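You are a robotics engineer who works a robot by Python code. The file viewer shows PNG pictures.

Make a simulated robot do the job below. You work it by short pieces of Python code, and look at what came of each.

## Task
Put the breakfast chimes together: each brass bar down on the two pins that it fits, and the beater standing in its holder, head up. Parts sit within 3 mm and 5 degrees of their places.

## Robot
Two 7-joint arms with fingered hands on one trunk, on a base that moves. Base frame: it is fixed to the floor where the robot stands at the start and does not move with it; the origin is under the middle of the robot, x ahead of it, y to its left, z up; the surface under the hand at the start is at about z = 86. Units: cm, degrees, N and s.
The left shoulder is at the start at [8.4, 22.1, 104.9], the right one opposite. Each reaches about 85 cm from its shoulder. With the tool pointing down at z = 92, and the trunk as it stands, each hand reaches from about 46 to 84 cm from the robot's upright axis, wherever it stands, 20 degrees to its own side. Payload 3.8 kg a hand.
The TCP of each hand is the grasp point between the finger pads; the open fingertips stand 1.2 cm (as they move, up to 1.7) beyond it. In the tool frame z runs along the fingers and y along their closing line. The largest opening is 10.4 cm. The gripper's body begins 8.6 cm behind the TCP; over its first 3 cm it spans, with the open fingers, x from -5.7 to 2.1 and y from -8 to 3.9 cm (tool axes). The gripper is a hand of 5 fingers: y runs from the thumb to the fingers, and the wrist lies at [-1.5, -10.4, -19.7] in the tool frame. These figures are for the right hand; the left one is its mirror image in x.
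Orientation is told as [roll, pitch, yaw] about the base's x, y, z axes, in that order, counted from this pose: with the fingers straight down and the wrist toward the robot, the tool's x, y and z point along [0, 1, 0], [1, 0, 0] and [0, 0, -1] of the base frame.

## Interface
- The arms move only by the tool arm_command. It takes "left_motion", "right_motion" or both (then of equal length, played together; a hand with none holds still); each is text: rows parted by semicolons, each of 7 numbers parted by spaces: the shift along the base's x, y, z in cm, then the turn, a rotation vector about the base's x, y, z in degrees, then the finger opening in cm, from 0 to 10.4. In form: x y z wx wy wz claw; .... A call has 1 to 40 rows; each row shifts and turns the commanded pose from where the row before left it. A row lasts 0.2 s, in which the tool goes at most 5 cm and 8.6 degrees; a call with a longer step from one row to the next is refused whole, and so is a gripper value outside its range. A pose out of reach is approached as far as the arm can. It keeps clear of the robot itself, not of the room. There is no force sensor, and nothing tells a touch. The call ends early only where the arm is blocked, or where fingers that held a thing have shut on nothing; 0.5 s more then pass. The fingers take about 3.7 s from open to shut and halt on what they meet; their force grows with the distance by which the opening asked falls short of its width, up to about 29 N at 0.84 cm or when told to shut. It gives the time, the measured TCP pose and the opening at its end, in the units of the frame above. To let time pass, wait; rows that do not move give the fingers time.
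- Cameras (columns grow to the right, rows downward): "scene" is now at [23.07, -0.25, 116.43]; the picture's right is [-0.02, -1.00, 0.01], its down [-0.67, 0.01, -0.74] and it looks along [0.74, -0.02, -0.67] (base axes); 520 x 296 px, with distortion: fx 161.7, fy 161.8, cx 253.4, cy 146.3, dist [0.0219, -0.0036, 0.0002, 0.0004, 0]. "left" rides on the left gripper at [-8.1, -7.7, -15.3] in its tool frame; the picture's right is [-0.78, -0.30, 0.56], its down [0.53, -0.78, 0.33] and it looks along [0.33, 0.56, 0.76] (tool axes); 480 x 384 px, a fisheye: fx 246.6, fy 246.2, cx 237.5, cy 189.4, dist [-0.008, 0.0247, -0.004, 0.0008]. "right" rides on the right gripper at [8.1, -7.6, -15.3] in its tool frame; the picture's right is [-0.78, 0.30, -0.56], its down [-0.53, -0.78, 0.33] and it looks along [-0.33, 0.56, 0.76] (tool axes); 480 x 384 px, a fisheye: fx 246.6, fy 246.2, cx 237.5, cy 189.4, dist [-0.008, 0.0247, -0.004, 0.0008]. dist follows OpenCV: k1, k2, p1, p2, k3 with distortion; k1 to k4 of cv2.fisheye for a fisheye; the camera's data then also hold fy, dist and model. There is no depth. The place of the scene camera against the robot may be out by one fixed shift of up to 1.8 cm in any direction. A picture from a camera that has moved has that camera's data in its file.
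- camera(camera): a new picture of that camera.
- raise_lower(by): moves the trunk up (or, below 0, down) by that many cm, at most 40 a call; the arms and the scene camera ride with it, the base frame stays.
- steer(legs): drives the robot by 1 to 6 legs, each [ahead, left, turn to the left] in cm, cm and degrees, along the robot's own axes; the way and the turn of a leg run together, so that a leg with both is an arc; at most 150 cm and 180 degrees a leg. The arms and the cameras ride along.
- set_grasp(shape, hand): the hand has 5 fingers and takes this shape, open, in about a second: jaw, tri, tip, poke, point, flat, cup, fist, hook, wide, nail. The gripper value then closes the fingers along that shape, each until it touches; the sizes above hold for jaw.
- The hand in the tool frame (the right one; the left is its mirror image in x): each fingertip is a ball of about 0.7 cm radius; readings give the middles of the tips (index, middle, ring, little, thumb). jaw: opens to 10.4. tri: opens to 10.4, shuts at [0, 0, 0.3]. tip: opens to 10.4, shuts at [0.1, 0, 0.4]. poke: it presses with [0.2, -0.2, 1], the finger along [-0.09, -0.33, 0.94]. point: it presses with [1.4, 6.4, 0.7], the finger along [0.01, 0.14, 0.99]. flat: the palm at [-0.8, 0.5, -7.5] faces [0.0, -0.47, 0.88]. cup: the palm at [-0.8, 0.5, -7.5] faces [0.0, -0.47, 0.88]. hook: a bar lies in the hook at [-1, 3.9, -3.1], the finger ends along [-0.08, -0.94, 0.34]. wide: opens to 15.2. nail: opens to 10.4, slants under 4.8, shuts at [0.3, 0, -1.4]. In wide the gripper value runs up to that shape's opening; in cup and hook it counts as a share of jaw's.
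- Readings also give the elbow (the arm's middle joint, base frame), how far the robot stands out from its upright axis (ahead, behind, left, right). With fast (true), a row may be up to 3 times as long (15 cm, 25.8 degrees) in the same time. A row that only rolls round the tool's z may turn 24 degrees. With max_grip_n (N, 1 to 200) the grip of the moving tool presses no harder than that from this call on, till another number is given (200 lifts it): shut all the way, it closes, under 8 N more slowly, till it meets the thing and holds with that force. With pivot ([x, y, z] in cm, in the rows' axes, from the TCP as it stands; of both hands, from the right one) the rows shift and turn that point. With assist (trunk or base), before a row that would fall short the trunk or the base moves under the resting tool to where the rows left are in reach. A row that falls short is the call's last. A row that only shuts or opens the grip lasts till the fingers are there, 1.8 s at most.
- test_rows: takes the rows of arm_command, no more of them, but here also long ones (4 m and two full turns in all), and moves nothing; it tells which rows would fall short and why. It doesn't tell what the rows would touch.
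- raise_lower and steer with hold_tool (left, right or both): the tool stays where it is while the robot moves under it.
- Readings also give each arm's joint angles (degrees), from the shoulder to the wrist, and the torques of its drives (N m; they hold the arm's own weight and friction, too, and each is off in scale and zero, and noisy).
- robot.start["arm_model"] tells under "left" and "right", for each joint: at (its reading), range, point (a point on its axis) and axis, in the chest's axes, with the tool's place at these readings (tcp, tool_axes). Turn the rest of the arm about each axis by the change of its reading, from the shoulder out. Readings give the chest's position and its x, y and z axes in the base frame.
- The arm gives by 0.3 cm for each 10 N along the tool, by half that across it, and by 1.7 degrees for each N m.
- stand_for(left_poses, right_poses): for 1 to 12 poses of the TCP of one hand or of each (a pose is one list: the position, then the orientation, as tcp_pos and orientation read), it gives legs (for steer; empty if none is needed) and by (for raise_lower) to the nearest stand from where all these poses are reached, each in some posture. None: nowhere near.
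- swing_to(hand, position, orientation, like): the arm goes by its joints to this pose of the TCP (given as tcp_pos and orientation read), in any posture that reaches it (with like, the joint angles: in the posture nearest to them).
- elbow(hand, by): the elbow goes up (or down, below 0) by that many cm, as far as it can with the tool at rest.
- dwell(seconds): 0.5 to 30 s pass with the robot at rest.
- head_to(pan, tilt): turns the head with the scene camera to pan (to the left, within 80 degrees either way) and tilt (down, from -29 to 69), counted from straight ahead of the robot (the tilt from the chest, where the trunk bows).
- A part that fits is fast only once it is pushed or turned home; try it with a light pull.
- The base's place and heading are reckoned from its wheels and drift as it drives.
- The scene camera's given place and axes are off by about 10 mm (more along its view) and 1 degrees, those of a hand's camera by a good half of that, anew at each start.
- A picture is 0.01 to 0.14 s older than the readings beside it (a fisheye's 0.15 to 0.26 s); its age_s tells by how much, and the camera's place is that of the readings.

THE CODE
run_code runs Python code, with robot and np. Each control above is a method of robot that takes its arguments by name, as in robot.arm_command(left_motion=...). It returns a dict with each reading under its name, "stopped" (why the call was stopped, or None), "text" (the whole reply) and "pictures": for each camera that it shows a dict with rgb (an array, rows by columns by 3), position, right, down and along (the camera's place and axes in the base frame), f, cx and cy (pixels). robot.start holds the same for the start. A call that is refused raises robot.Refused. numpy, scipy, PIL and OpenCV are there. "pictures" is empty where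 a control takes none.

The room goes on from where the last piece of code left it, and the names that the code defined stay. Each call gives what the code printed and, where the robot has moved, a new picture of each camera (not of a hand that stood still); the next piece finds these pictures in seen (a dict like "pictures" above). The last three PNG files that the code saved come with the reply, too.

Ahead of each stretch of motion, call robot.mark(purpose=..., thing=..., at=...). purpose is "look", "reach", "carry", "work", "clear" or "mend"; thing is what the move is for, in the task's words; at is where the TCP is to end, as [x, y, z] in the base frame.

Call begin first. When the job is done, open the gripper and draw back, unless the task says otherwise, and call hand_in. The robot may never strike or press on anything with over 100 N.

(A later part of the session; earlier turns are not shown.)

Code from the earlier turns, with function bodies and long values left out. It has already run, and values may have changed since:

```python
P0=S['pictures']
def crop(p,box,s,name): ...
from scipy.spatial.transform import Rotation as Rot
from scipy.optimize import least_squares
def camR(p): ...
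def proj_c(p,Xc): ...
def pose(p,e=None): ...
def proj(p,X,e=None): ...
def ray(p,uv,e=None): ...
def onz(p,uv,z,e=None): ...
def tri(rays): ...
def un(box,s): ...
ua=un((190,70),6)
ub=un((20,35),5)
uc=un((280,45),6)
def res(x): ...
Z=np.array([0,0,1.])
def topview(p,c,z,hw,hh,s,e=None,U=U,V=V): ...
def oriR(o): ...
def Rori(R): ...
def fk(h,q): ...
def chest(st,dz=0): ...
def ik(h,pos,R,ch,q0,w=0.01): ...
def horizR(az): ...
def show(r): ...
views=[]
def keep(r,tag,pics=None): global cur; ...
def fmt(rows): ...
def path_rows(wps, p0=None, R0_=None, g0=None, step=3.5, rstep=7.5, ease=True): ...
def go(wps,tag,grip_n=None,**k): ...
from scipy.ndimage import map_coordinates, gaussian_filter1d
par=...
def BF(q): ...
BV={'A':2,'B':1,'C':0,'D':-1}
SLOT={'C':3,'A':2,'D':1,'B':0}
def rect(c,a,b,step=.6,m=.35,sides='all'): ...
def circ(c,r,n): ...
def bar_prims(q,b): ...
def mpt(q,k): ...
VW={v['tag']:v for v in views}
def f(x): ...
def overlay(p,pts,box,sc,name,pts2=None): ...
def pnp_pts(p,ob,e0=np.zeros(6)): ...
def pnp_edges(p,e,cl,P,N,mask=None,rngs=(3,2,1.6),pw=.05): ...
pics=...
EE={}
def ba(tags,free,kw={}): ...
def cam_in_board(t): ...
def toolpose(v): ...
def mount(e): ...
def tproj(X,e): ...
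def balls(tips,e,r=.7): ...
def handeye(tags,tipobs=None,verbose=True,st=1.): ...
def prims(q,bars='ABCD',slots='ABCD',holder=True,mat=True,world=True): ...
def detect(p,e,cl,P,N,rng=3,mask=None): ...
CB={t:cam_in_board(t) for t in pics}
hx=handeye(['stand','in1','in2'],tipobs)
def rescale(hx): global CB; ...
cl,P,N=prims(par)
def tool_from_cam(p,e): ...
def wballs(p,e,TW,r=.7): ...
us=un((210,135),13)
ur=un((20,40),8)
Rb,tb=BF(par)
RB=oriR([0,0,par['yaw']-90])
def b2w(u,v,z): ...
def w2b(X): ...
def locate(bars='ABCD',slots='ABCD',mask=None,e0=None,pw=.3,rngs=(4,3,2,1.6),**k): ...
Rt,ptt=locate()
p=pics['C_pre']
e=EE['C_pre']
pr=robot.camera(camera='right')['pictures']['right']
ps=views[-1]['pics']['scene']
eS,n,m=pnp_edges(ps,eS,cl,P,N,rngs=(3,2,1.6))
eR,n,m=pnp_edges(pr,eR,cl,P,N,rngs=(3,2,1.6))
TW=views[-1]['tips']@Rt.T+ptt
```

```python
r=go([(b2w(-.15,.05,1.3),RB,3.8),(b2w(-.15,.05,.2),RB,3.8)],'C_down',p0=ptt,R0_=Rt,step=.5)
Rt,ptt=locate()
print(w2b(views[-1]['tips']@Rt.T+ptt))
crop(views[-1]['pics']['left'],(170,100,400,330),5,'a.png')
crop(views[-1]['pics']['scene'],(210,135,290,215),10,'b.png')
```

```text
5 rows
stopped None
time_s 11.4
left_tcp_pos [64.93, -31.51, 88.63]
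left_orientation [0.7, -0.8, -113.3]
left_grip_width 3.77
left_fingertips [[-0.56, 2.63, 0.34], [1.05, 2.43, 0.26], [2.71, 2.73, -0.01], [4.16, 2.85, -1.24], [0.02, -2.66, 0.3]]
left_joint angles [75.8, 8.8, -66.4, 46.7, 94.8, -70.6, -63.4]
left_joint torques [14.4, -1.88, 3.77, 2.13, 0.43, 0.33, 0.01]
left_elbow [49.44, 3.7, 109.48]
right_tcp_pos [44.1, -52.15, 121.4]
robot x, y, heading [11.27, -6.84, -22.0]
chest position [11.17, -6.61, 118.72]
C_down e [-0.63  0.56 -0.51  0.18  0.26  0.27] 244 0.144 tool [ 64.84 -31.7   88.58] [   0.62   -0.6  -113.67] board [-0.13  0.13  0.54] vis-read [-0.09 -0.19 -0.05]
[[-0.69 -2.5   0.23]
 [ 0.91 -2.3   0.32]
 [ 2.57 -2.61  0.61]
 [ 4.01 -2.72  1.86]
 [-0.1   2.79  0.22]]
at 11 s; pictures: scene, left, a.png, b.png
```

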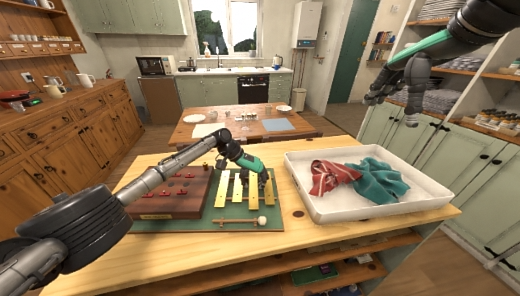

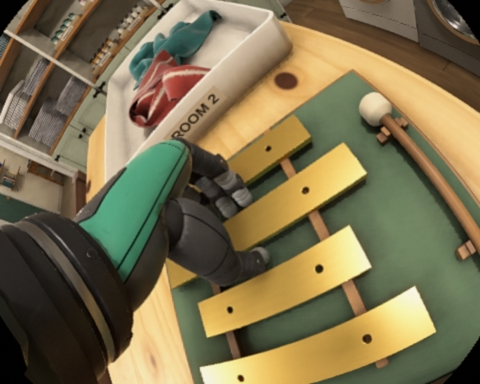

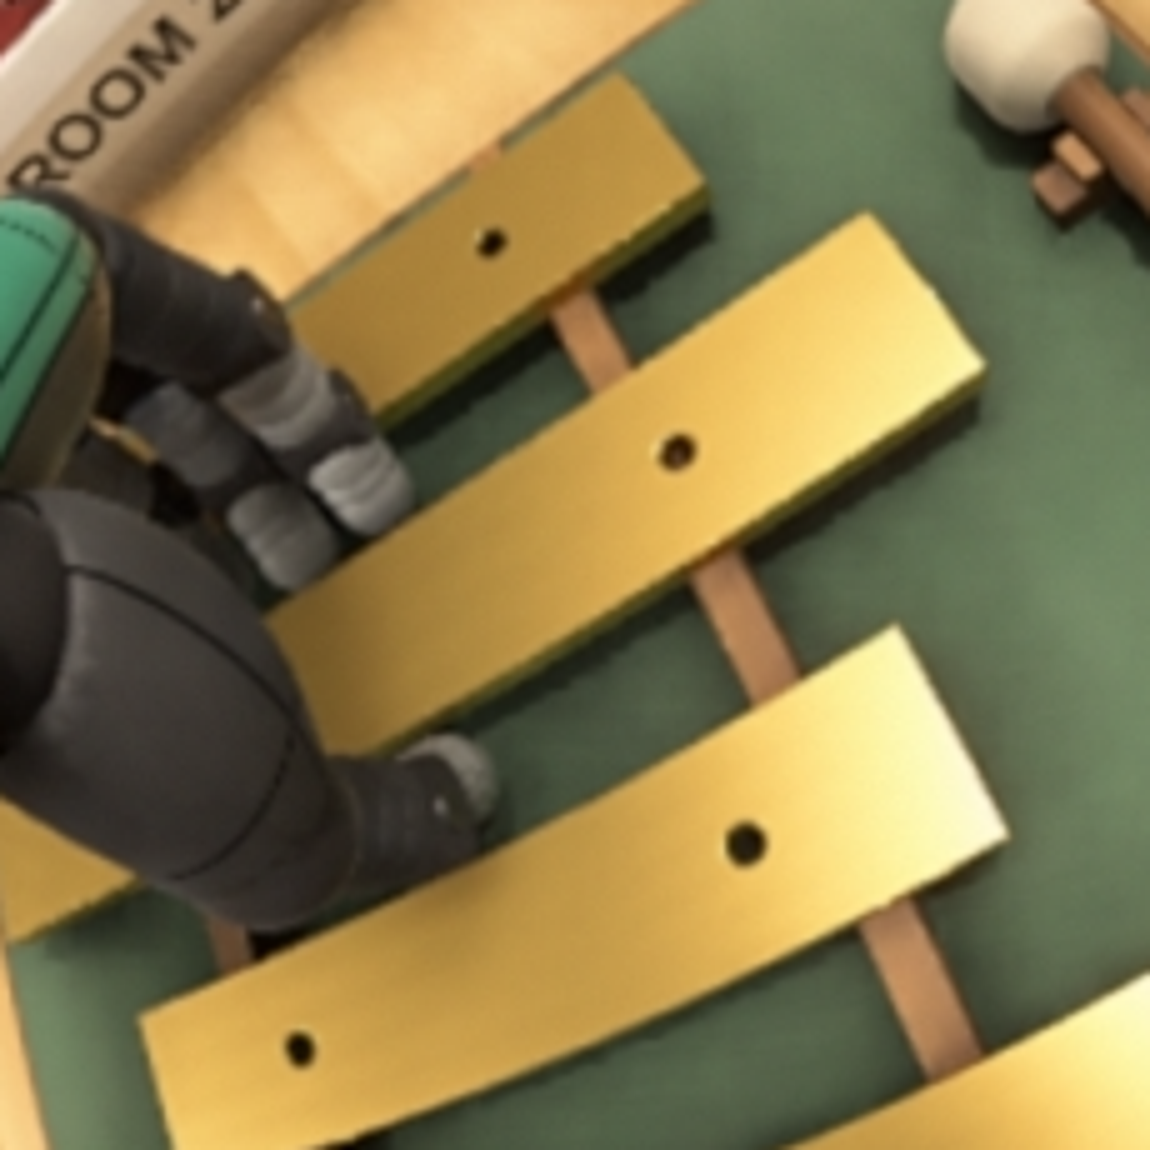

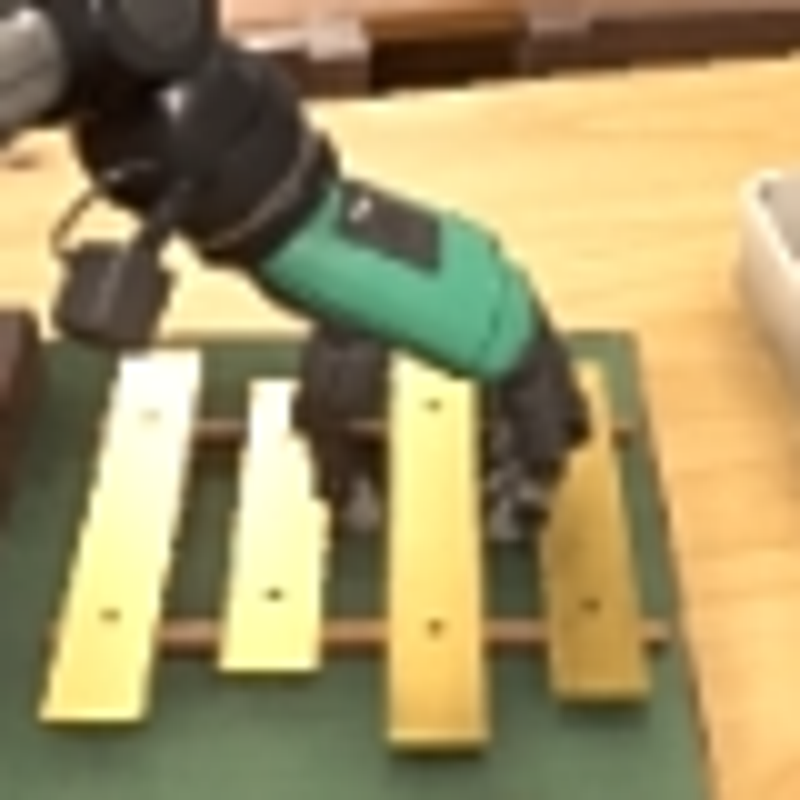

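```python
u5=un((200,130),5)
for nm,ob in {'pin4n':{'in1':u5(431,1125),'s_l':uc(587,491),'s_r':ub(436,385),'s_s':ua(466,217)},
              'pin3f':{'in1':u5(118,1166),'s_l':uc(392,344),'s_r':ub(539,241)},
              'pin4f':{'in1':u5(180,1018),'s_r':ub(585,324)},
              'pad4n':{'in1':u5(457,1112),'s_l':uc(590,511),'s_r':ub(430,402),'s_s':ua(465,237)},
              'pad4f':{'in1':u5(208,1012),'s_l':uc(535,340),'s_r':ub(578,341),'s_s':ua(505,177)}}.items():
    X,rr=tri([ray(pics[t],uv,EE[t]) for t,uv in ob.items()]);print(nm,w2b(X),np.array(rr))
print({k:round(float(v),3) for k,v in par.items()})
crop(pics['in1'],(205,305,315,384),10,'a.png')
crop(P0['scene'],(212,85,304,118),13,'b.png')
cl,P,N=prims(par)
overlay(pics['C_down'],proj(pics['C_down'],P,EE['C_down']),(170,100,400,330),5,'c.png')
```

```text
pin4n [-5.8  23.57  4.77] [0.06 0.05 0.05 0.03]
pin3f [ 2.53 28.77  4.89] [0.03 0.01 0.03]
pin4f [ 1.95 23.56  4.87] [0. 0.]
pad4n [-5.94 23.52  3.66] [0.09 0.04 0.06 0.01]
pad4f [ 1.89 23.51  3.64] [0.04 0.04 0.06 0.04]
{'x': 64.911, 'y': -31.878, 'z': 88.034, 'yaw': -23.49, 'pb': 5.649, 'w': 3.253, 'LA': 17.975, 'LB': 14.24, 'LC': 20.168, 'LD': 16.448, 'k': 0.551, 'rh': 0.256, 'ub': -1.985, 'v4': 23.583, 'pp': 5.241, 'zb': 3.102, 'rd': 1.072, 'hp': 0.512, 'pw': 3.172, 'pl': 1.126, 'hu': 6.073, 'hv': 18.546, 'hz': 6.314, 'hr': 0.371, 'hR': 0.972, 'duA': 0.02, 'dvA': 0.0, 'daA': -0.052, 'duB': 0.005, 'dvB': -0.0, 'daB': -0.03, 'duC': 0.0, 'dvC': 0.0, 'daC': 0.017, 'duD': -0.037, 'dvD': 0.197, 'daD': 0.051, 'mn': -15.709, 'mf': 11.599, 'mr': -8.635, 'ml': 42.879, 'mz': -1.326}
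at 11 s; pictures: a.png, b.png, c.png
```

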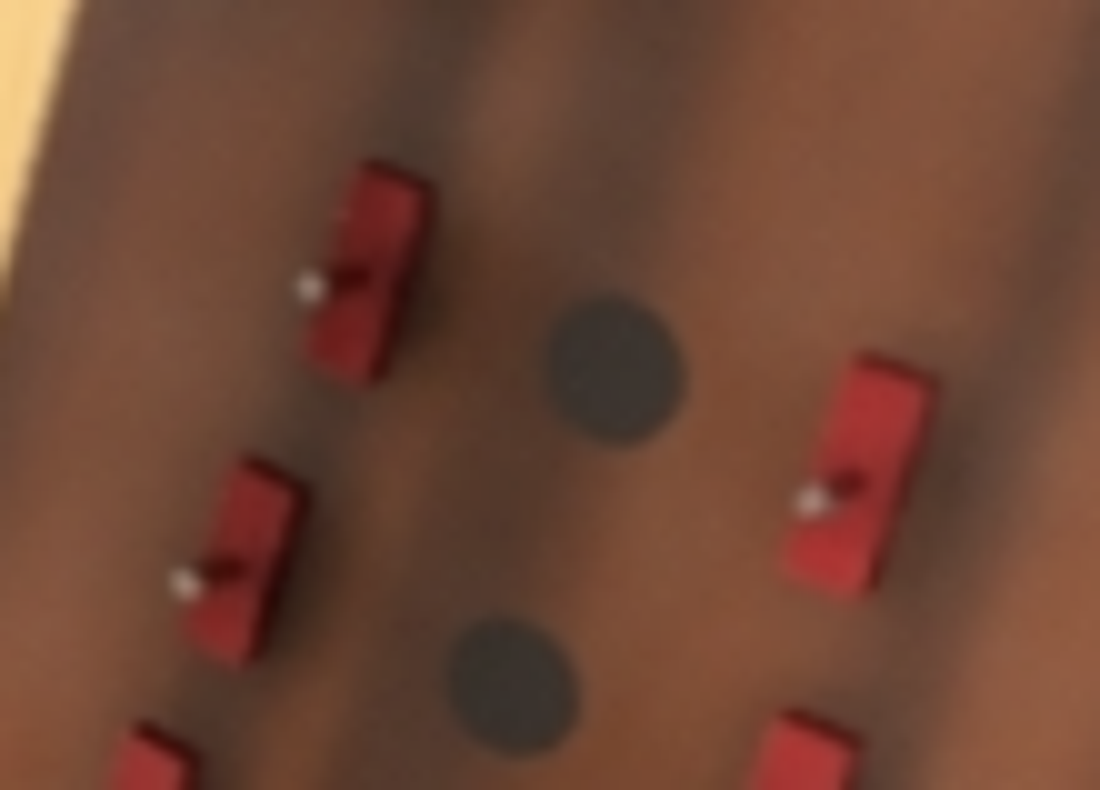

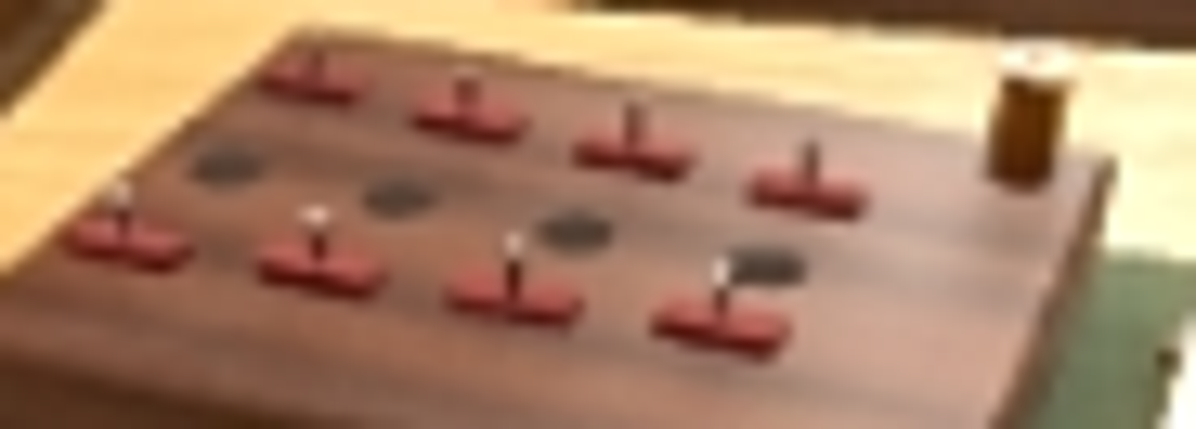

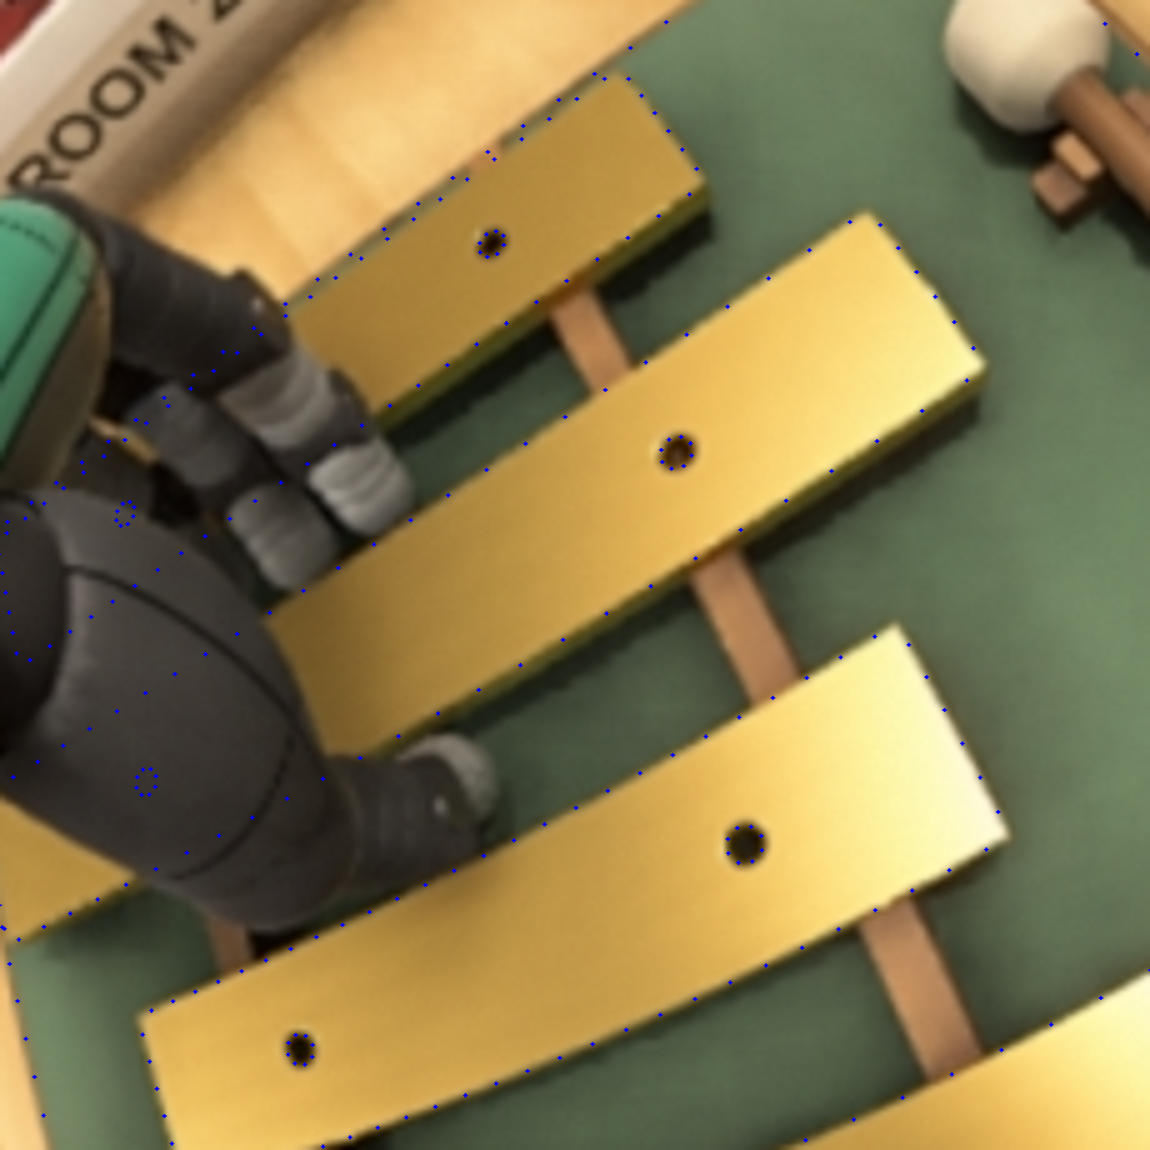

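```python
vb={b:BV[b]*par['pb']+par['dv'+b] for b in 'ABCD'}
robot.mark(purpose='reach',thing='rightmost brass bar',at=[float(a) for a in b2w(-.2,vb['D']-.1,.15)])
r=go([(b2w(-.15,.05,2.2),RB,3.8),(b2w(-.2,vb['D']-.1,2.2),RB,3.8),(b2w(-.2,vb['D']-.1,1.6),RB,3.8)],'D_pre',p0=b2w(-.15,.05,.2),R0_=RB,step=1.8)
Rt,ptt=locate()
print(vb,w2b(views[-1]['tips']@Rt.T+ptt))
```

```text
6 rows
stopped None
time_s 13.2
left_tcp_pos [62.33, -36.73, 89.77]
left_orientation [0.4, -0.3, -113.3]
left_grip_width 3.86
left_fingertips [[-0.56, 2.63, 0.34], [1.05, 2.74, 0.37], [2.71, 2.73, -0.01], [4.16, 2.85, -1.24], [0.02, -2.66, 0.3]]
left_joint angles [78.4, -0.8, -66.1, 38.4, 92.5, -70.0, -61.6]
left_joint torques [18.06, -1.6, 4.49, 3.1, 0.84, 0.53, 0.1]
left_elbow [48.09, -1.09, 110.61]
right_tcp_pos [44.15, -52.3, 121.4]
robot x, y, heading [11.27, -6.84, -22.0]
chest position [11.13, -6.73, 118.81]
D_pre e [-0.7   0.54 -0.5   0.18  0.19  0.23] 229 0.193 tool [ 62.43 -36.89  89.62] [   0.39   -0.1  -113.64] board [-0.28 -5.58  1.58] vis-read [ 0.1  -0.16 -0.15]
{'A': np.float64(11.297842087866952), 'B': np.float64(5.648508451296567), 'C': np.float64(0.0), 'D': np.float64(-5.451933768881408)} [[-0.84 -8.21  1.25]
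 [ 0.77 -8.33  1.23]
 [ 2.42 -8.32  1.62]
 [ 3.87 -8.44  2.86]
 [-0.25 -2.92  1.28]]
at 13 s; pictures: scene, left
```

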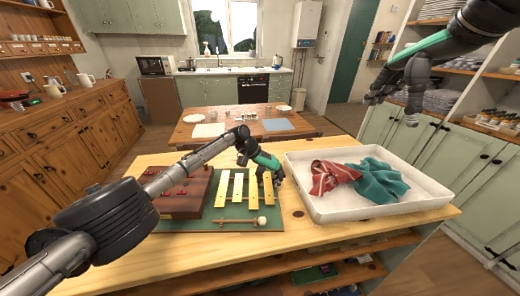

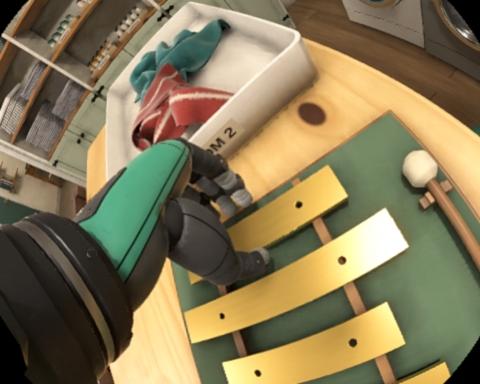

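```python
r=go([(b2w(-.2,vb['D']-.1,.15),RB,3.8)],'D_down',p0=ptt,R0_=Rt,step=.6)
Rt,ptt=locate()
print(w2b(views[-1]['tips']@Rt.T+ptt))
overlay(pics['D_down'],proj(pics['D_down'],P,EE['D_down']),(170,100,420,350),4.5,'c.png')
```

```text
4 rows
stopped None
time_s 14.3
left_tcp_pos [62.58, -36.71, 88.48]
left_orientation [-0.1, -0.3, -112.8]
left_grip_width 3.85
left_fingertips [[-0.56, 2.63, 0.34], [1.05, 2.74, 0.37], [2.71, 2.73, -0.01], [4.16, 2.85, -1.24], [0.02, -2.66, 0.3]]
left_joint angles [79.1, -1.7, -70.2, 35.1, 96.9, -68.2, -63.5]
left_joint torques [17.89, -2.69, 4.23, 2.0, 0.62, 0.3, -0.06]
left_elbow [47.71, -1.89, 110.68]
right_tcp_pos [44.12, -52.3, 121.42]
robot x, y, heading [11.27, -6.84, -22.0]
chest position [11.12, -6.72, 118.78]
D_down e [-0.76  0.51 -0.55  0.23  0.2   0.37] 216 0.207 tool [ 62.5  -36.94  88.36] [  -0.03   -0.11 -113.21] board [-0.2  -5.6   0.33] vis-read [-0.08 -0.23 -0.12]
[[-0.74 -8.24 -0.01]
 [ 0.87 -8.34 -0.04]
 [ 2.53 -8.32  0.34]
 [ 3.98 -8.43  1.57]
 [-0.19 -2.94  0.02]]
at 14 s; pictures: scene, left, c.png
```

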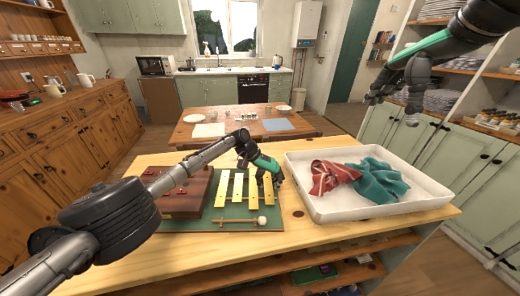

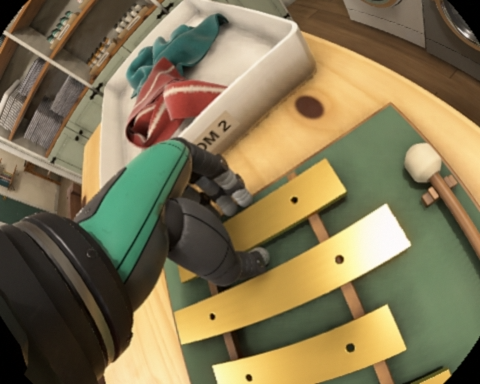

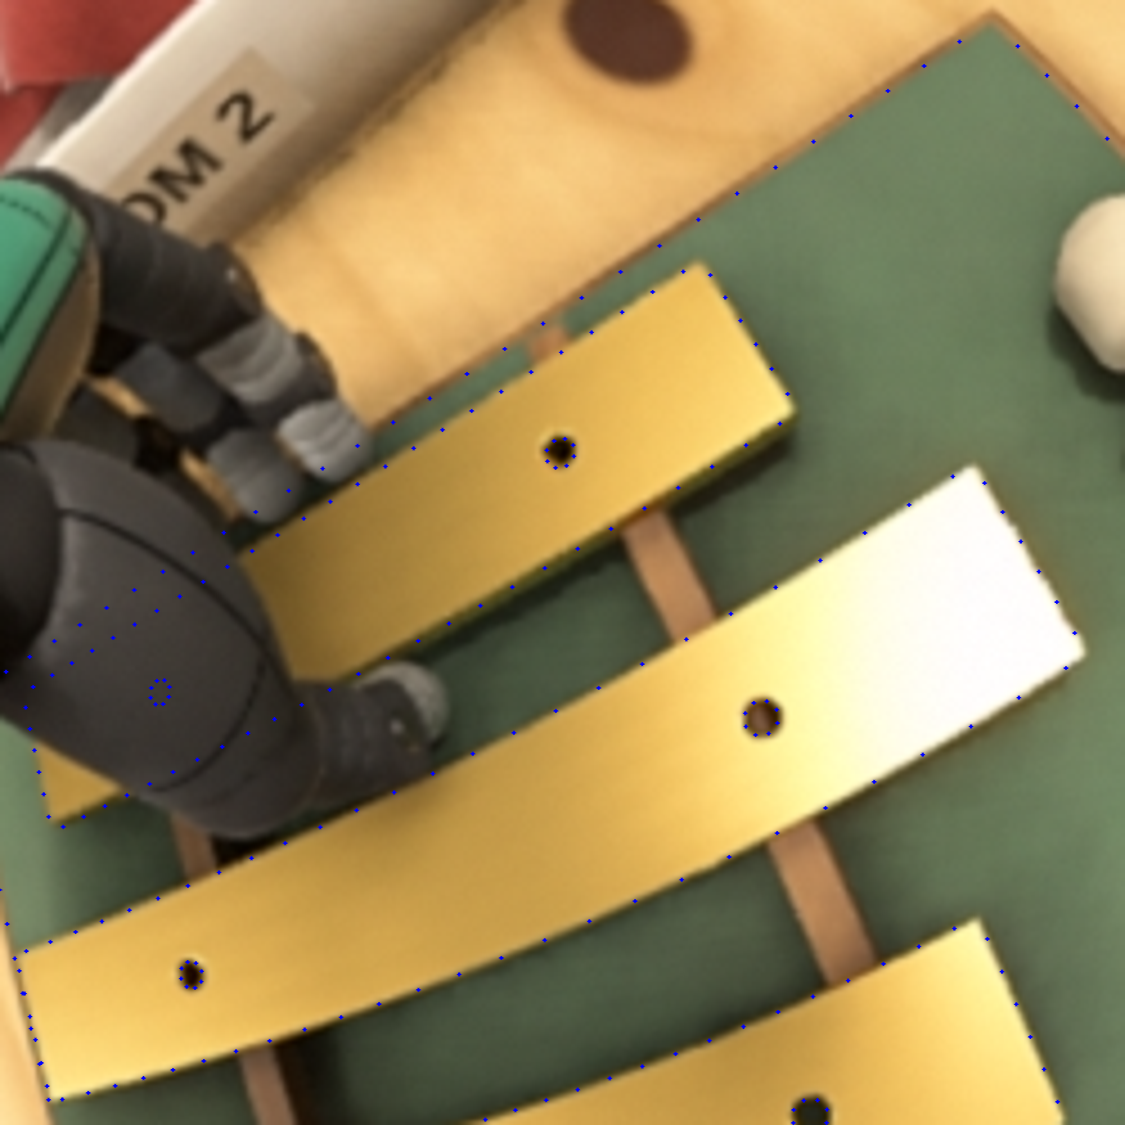

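```python
def cmd(rows,tag,**kw):
    r=robot.arm_command(left_motion=fmt(rows),**kw);show(r);keep(r,tag);return r
def brow(du,dv,dz,g,rot=(0,0,0)): return list(Rb@np.array([du,dv,dz]))+list(Rb@np.array(rot))+[g]
r=cmd([brow(0,.08,-.17,3.8),brow(0,0,0,0),brow(0,0,0,0)],'D_grip',max_grip_n=16)
Rt,ptt=locate(bars='ABC')
print(w2b(views[-1]['tips']@Rt.T+ptt))
overlay(pics['D_grip'],proj(pics['D_grip'],P,EE['D_grip']),(170,100,420,350),4.5,'c.png')
```

```text
stopped None
time_s 16.1
left_tcp_pos [62.7, -36.65, 88.43]
left_orientation [0.0, 0.1, -112.9]
left_grip_width 2.49
left_fingertips [[-0.53, 1.87, 0.34], [1.07, 1.83, 0.38], [2.77, 1.8, 0.05], [4.32, 1.5, -1.21], [-0.14, -2.3, 0.4]]
left_joint angles [79.3, -2.0, -70.2, 34.6, 96.7, -68.4, -63.7]
left_joint torques [15.62, -2.14, 3.43, 1.54, 0.62, 0.44, 0.04]
left_elbow [47.96, -1.91, 111.2]
right_tcp_pos [44.15, -52.13, 121.55]
robot x, y, heading [11.26, -6.84, -22.0]
chest position [11.09, -6.69, 118.78]
D_grip e [-0.62  0.6  -0.48  0.24  0.09  0.19] 177 0.142 tool [ 62.63 -36.82  88.27] [  -0.04    0.14 -113.22] board [-0.12 -5.45  0.24] vis-read [-0.07 -0.17 -0.16]
[[-0.64 -7.32 -0.1 ]
 [ 0.96 -7.27 -0.15]
 [ 2.66 -7.23  0.18]
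 [ 4.21 -6.93  1.44]
 [-0.27 -3.15 -0.16]]
at 16 s; pictures: scene, left, c.png
```

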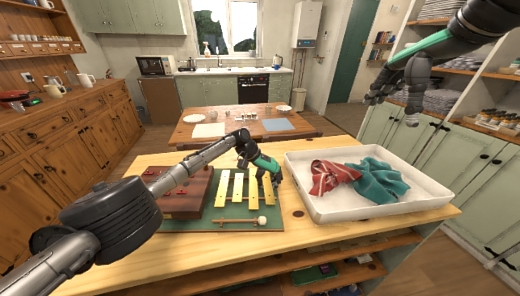

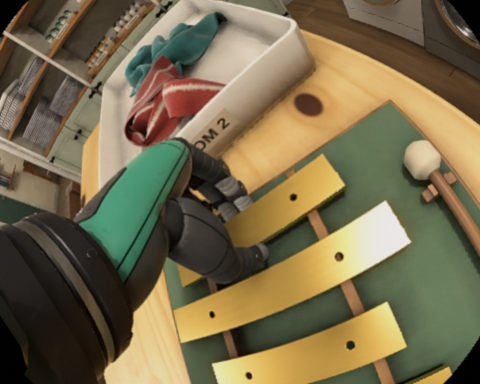

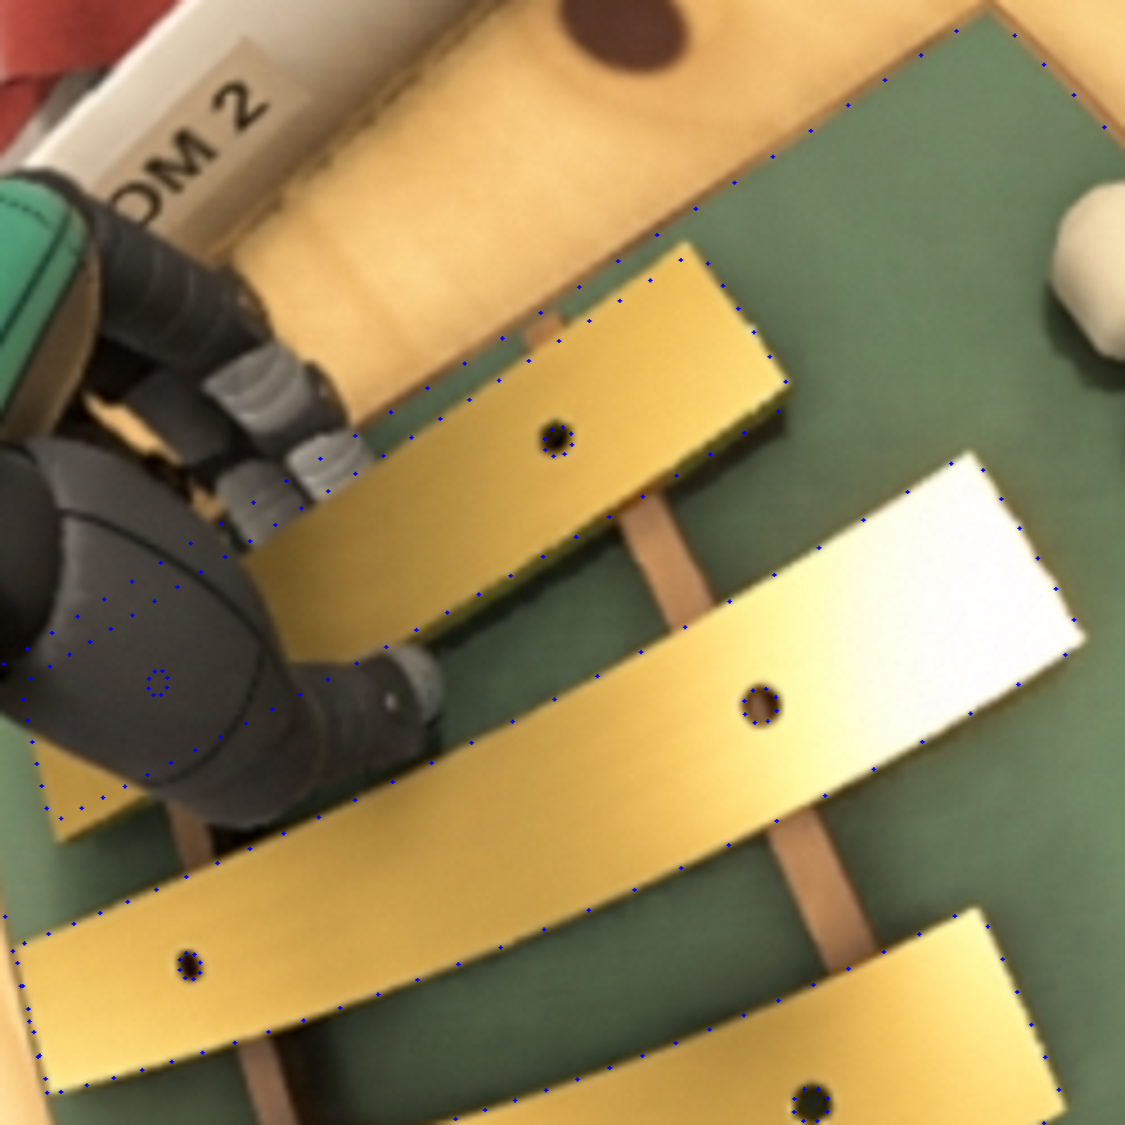

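```python
def slot(b): return np.array([par['ub'],par['v4']+SLOT[b]*par['pp'],3.65+.58])
FL=np.diag([1,-1,-1.])
def barpose(Rt,pt,h): return Rt@Rot.from_rotvec(np.radians(h[3:6])).as_matrix()@FL,pt+Rt@h[:3]
def barP(b):
    o=bar_prims(par,b);L=par['L'+b]
    o[0]=('bar',)+rect(np.zeros(3),L/2,par['w']/2,(60,12),m=.3)
    o[1:]=[('hole',)+circ(np.array([s*L*par['k']/2,0,0]),par['rh'],16) for s in (1,-1)]
    return np.concatenate([[c]*len(P) for c,P,N in o]),np.concatenate([x[1] for x in o]),np.concatenate([x[2] for x in o])
def fitbar(b,h0,rngs=(6,4,2.5,1.6),draw='c.png',v=None,pw=(.2,.2,.2,.05,.05,.05),mask=None):
    v=v or views[-1];p=v['pics']['left'];e=EE[v['tag']];cl,Pb,Nb=barP(b);h=np.r_[h0[:6],0,0]
    for rg in rngs:
        R,t=barpose(v['Rt'],v['pt'],h);idx,Q,n=detect(p,e,cl,Pb@R.T+t,Nb@R.T,rg,mask)
        def g(h):
            R,t=barpose(v['Rt'],v['pt'],h)
            return np.r_[((proj(p,Pb[idx]@R.T+t,e)-Q)*n).sum(1)+np.where(cl[idx]=='bar',h[6],h[7]),(h[:6]-h0[:6])*pw,h[6]*3,h[7]]
        s=least_squares(g,h,loss='cauchy' if rg<3 else 'soft_l1',f_scale=.25);h=s.x
    R,t=barpose(v['Rt'],v['pt'],h);hs=par['L'+b]*par['k']/2
    print('bar in tool',h,len(idx),round(np.median(np.abs(s.fun)),3),'sd',.2*np.sqrt(np.diag(np.linalg.inv(s.jac.T@s.jac)))[:6])
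    print(' in board',w2b(t),Rot.from_matrix(Rb.T@R).as_euler('xyz',degrees=True),'holes-slot n',w2b(t-R[:,0]*hs)-slot(b)+[hs,0,0],'f',w2b(t+R[:,0]*hs)-slot(b)-[hs,0,0])
    if draw: overlay(p,proj(p,Pb@R.T+t,e),(150,120,400,350),4.5,draw,Q)
    v['h']=h;return h
hD=fitbar('D',np.array([.1,0,.24,0,0,-2.]),draw='b.png')
robot.mark(purpose='carry',thing='brass bar for the third pair of pins',at=[float(a) for a in b2w(*slot('D'))])
r=cmd([brow(0,0,z,0) for z in (.4,.8,1.5,2.2,2.2,1.4)],'D_up')
Rt,ptt=locate(bars='ABC')
hD=fitbar('D',hD)
```

```text
bar in tool [ 0.11 -0.08  0.28  0.35  0.07 -2.39 -0.01  0.22] 95 0.064 sd [0.01 0.02 0.03 0.37 0.18 0.09]
 in board [-0.02 -5.37 -0.04] [ 0.49 -0.05  2.66] holes-slot n [  1.97 -34.4   -4.27] f [  1.96 -33.98  -4.26]
stopped None
time_s 17.7
left_tcp_pos [62.68, -36.72, 96.68]
left_orientation [-0.1, 0.0, -112.9]
left_grip_width 2.45
left_fingertips [[-0.45, 1.86, 0.33], [1.07, 1.83, 0.38], [2.7, 1.81, 0.01], [4.32, 1.5, -1.21], [-0.14, -2.3, 0.4]]
left_joint angles [86.0, 1.2, -69.8, 41.5, 98.7, -73.5, -56.2]
left_joint torques [20.21, -1.9, 5.9, 1.83, 1.07, 0.55, -0.03]
left_elbow [49.02, -0.73, 114.5]
right_tcp_pos [44.23, -52.27, 121.42]
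robot x, y, heading [11.26, -6.84, -22.0]
chest position [11.16, -6.76, 118.8]
D_up e [-0.54  0.68 -0.14  0.25  0.24  0.16] 223 0.113 tool [ 62.63 -36.88  96.14] [  -0.11    0.07 -113.16] board [-0.1  -5.5   8.11] vis-read [-0.05 -0.16 -0.54]
bar in tool [ -0.24  -0.14   0.35   9.38 -13.12   4.59  -0.     0.41] 43 0.069 sd [0.02 0.03 0.06 0.64 0.64 0.34]
 in board [-0.35 -5.36  7.76] [ 9.07 13.54 -3.21] holes-slot n [  1.77 -33.94   4.59] f [  1.5  -34.43   2.47]
at 18 s; pictures: scene, left, b.png, c.png
```

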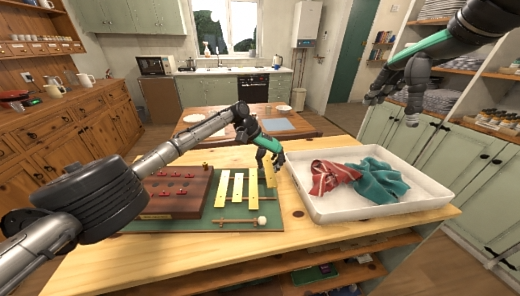

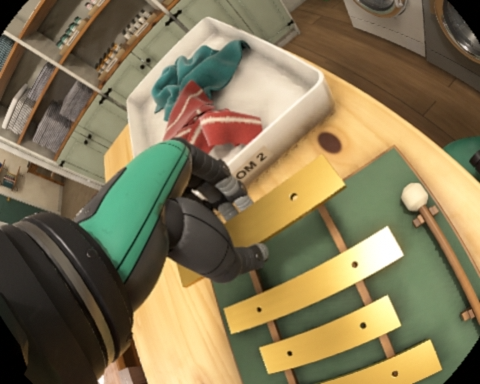

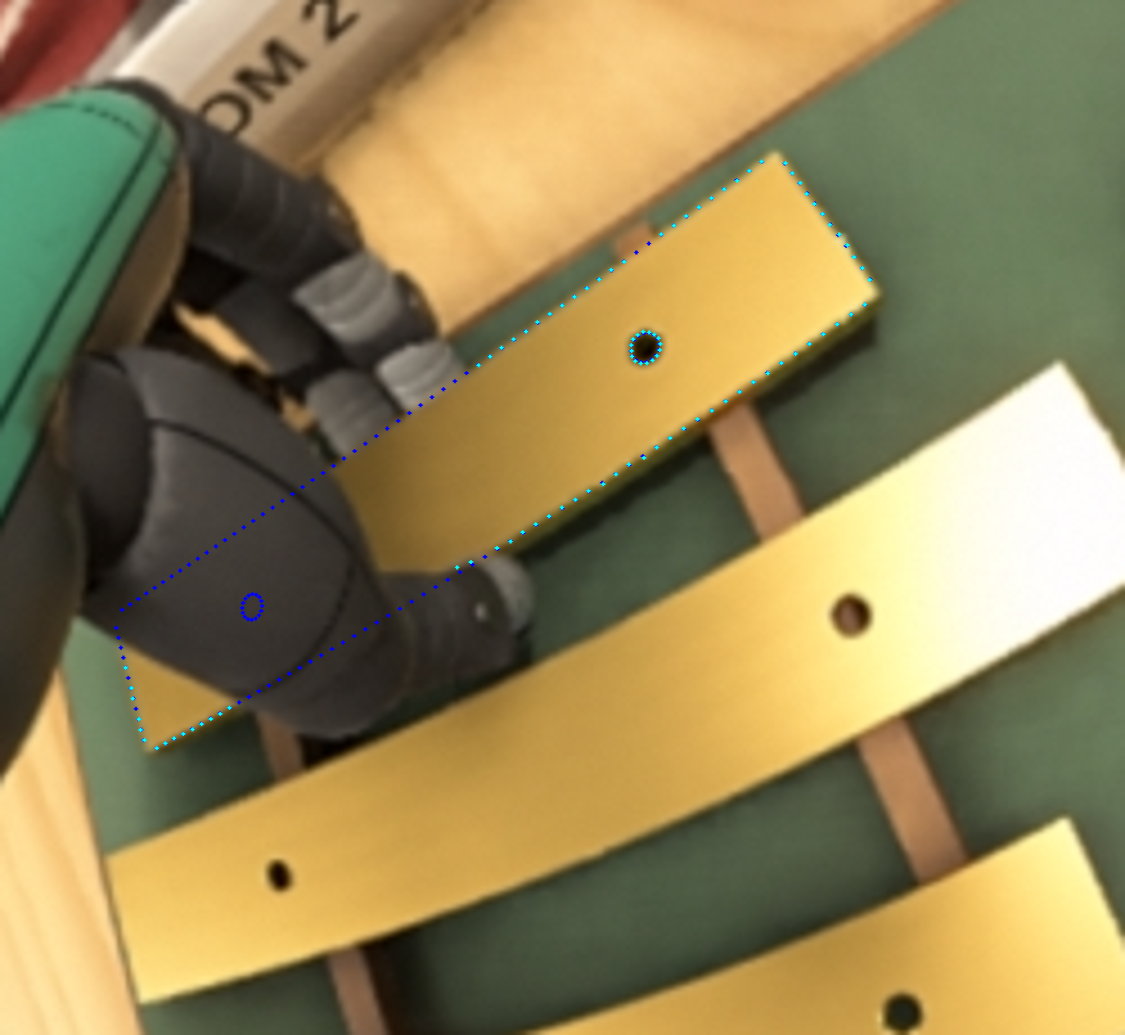

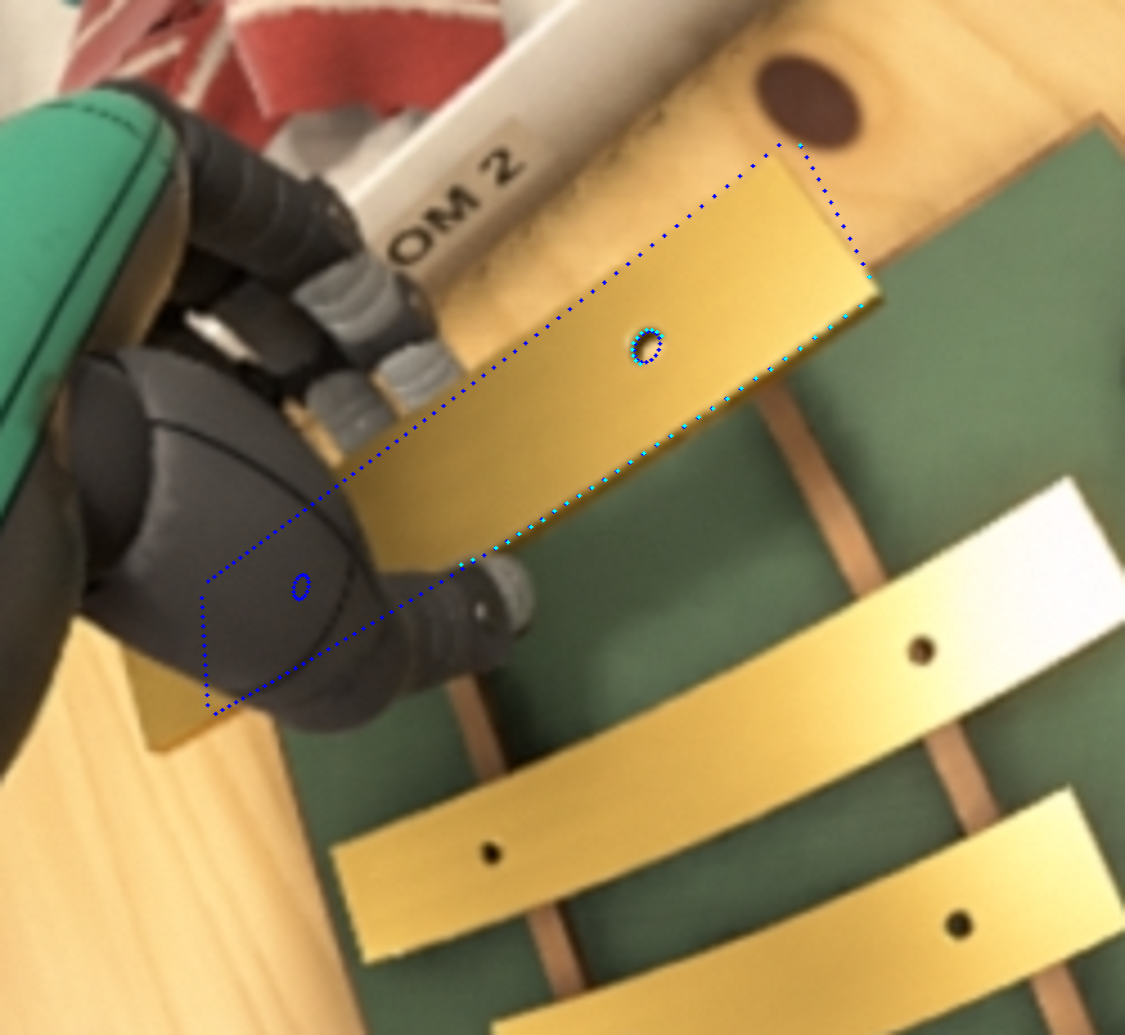

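```python
import time
def retake():
    v=views[-1];v['pics']={c:robot.camera(camera=c)['pictures'][c] for c in ['left','scene']}
old=views[-1]['pics']['left'];retake();print(old['position'],old['age_s'],views[-1]['pics']['left']['position'],views[-1]['pics']['left']['age_s'])
Rt,ptt=locate(bars='ABC')
hD=VW['D_grip']['h'].copy()
def tool_for(h,c,Rbar=None):
    Rbar=Rb if Rbar is None else Rbar
    R=Rbar@FL@Rot.from_rotvec(np.radians(h[3:6])).as_matrix().T
    return b2w(*c)-R@h[:3],R
pA,RA=tool_for(hD,slot('D')+[0,-4,3.8]);pB,RB2=tool_for(hD,slot('D')+[0,0,2.6])
print(w2b(pA),w2b(pB),Rori(RA))
r=go([(pA,RA,0),(pB,RB2,0,2)],'D_over',p0=ptt,R0_=Rt,step=3.5)
```

```text
[ 58.15 -26.4  111.95] 0.214 [ 58.15 -26.4  111.95] 0.214
D_up e [-0.56  0.68 -0.13  0.25  0.26  0.14] 222 0.111 tool [ 62.63 -36.89  96.14] [  -0.14    0.08 -113.15] board [-0.09 -5.5   8.11] vis-read [-0.05 -0.17 -0.54]
[-2.09 24.75  8.31] [-2.09 28.75  7.11] [  -0.07   -0.36 -115.88]
12 rows
stopped None
time_s 20.6
left_tcp_pos [74.37, -4.16, 95.63]
left_orientation [0.0, -0.6, -115.4]
left_grip_width 2.41
left_fingertips [[-0.45, 1.86, 0.33], [1.07, 1.83, 0.38], [2.7, 1.81, 0.01], [4.32, 1.5, -1.21], [0.07, -2.3, 0.3]]
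left_joint angles [79.0, 41.6, -62.2, 55.7, 107.5, -90.7, -81.1]
left_joint torques [18.44, 1.02, 6.88, 2.12, 1.11, 0.18, 0.09]
left_elbow [51.07, 19.83, 112.85]
right_tcp_pos [44.25, -52.23, 121.44]
robot x, y, heading [11.26, -6.84, -22.0]
chest position [11.18, -6.72, 118.78]
at 21 s; pictures: scene, left
```

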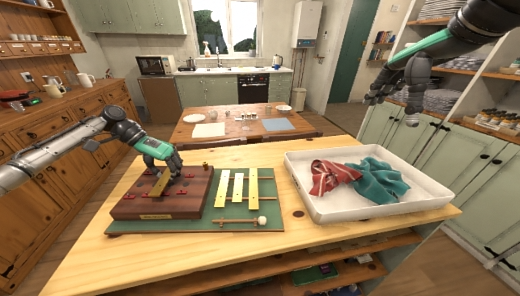

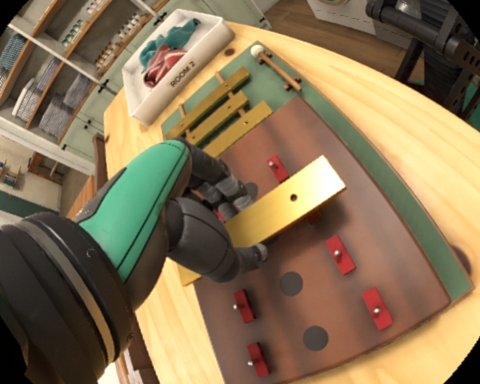

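```python
def pinsP(z=4.85,slots='ABCD'): return np.array([b2w(par['ub']+s*par['L'+b]*par['k']/2,slot(b)[1],z) for b in slots for s in(-1,1)])
Rt,ptt=locate(bars='ABC',e0=EE['D_up'].copy(),rngs=(6,4,3,2,1.6))
hD=fitbar('D',hD)
p=pics['D_over'];e=EE['D_over'];cl,P,N=prims(par,'ABC')
overlay(p,proj(p,P,e),(200,130,480,384),4.5,'a.png',proj(p,np.r_[pinsP(),pinsP(3.65)],e))
crop(p,(220,200,400,384),7,'b.png')
```

```text
D_over e [-0.9   1.09 -0.56  0.65  0.27 -0.03] 249 0.187 tool [74.72 -4.33 95.44] [  -0.39   -0.58 -115.9 ] board [-1.99 29.18  7.41] vis-read [ 0.35 -0.17 -0.19]
bar in tool [ 0.12 -0.03  0.36  0.33  0.1  -1.73 -0.01  0.24] 92 0.102 sd [0.01 0.03 0.07 0.42 0.55 0.26]
 in board [-1.87 29.2   7.05] [-0.24  0.3  -0.68] holes-slot n [0.12 0.43 2.84] f [0.12 0.32 2.79]
at 21 s; pictures: c.png, a.png, b.png
```

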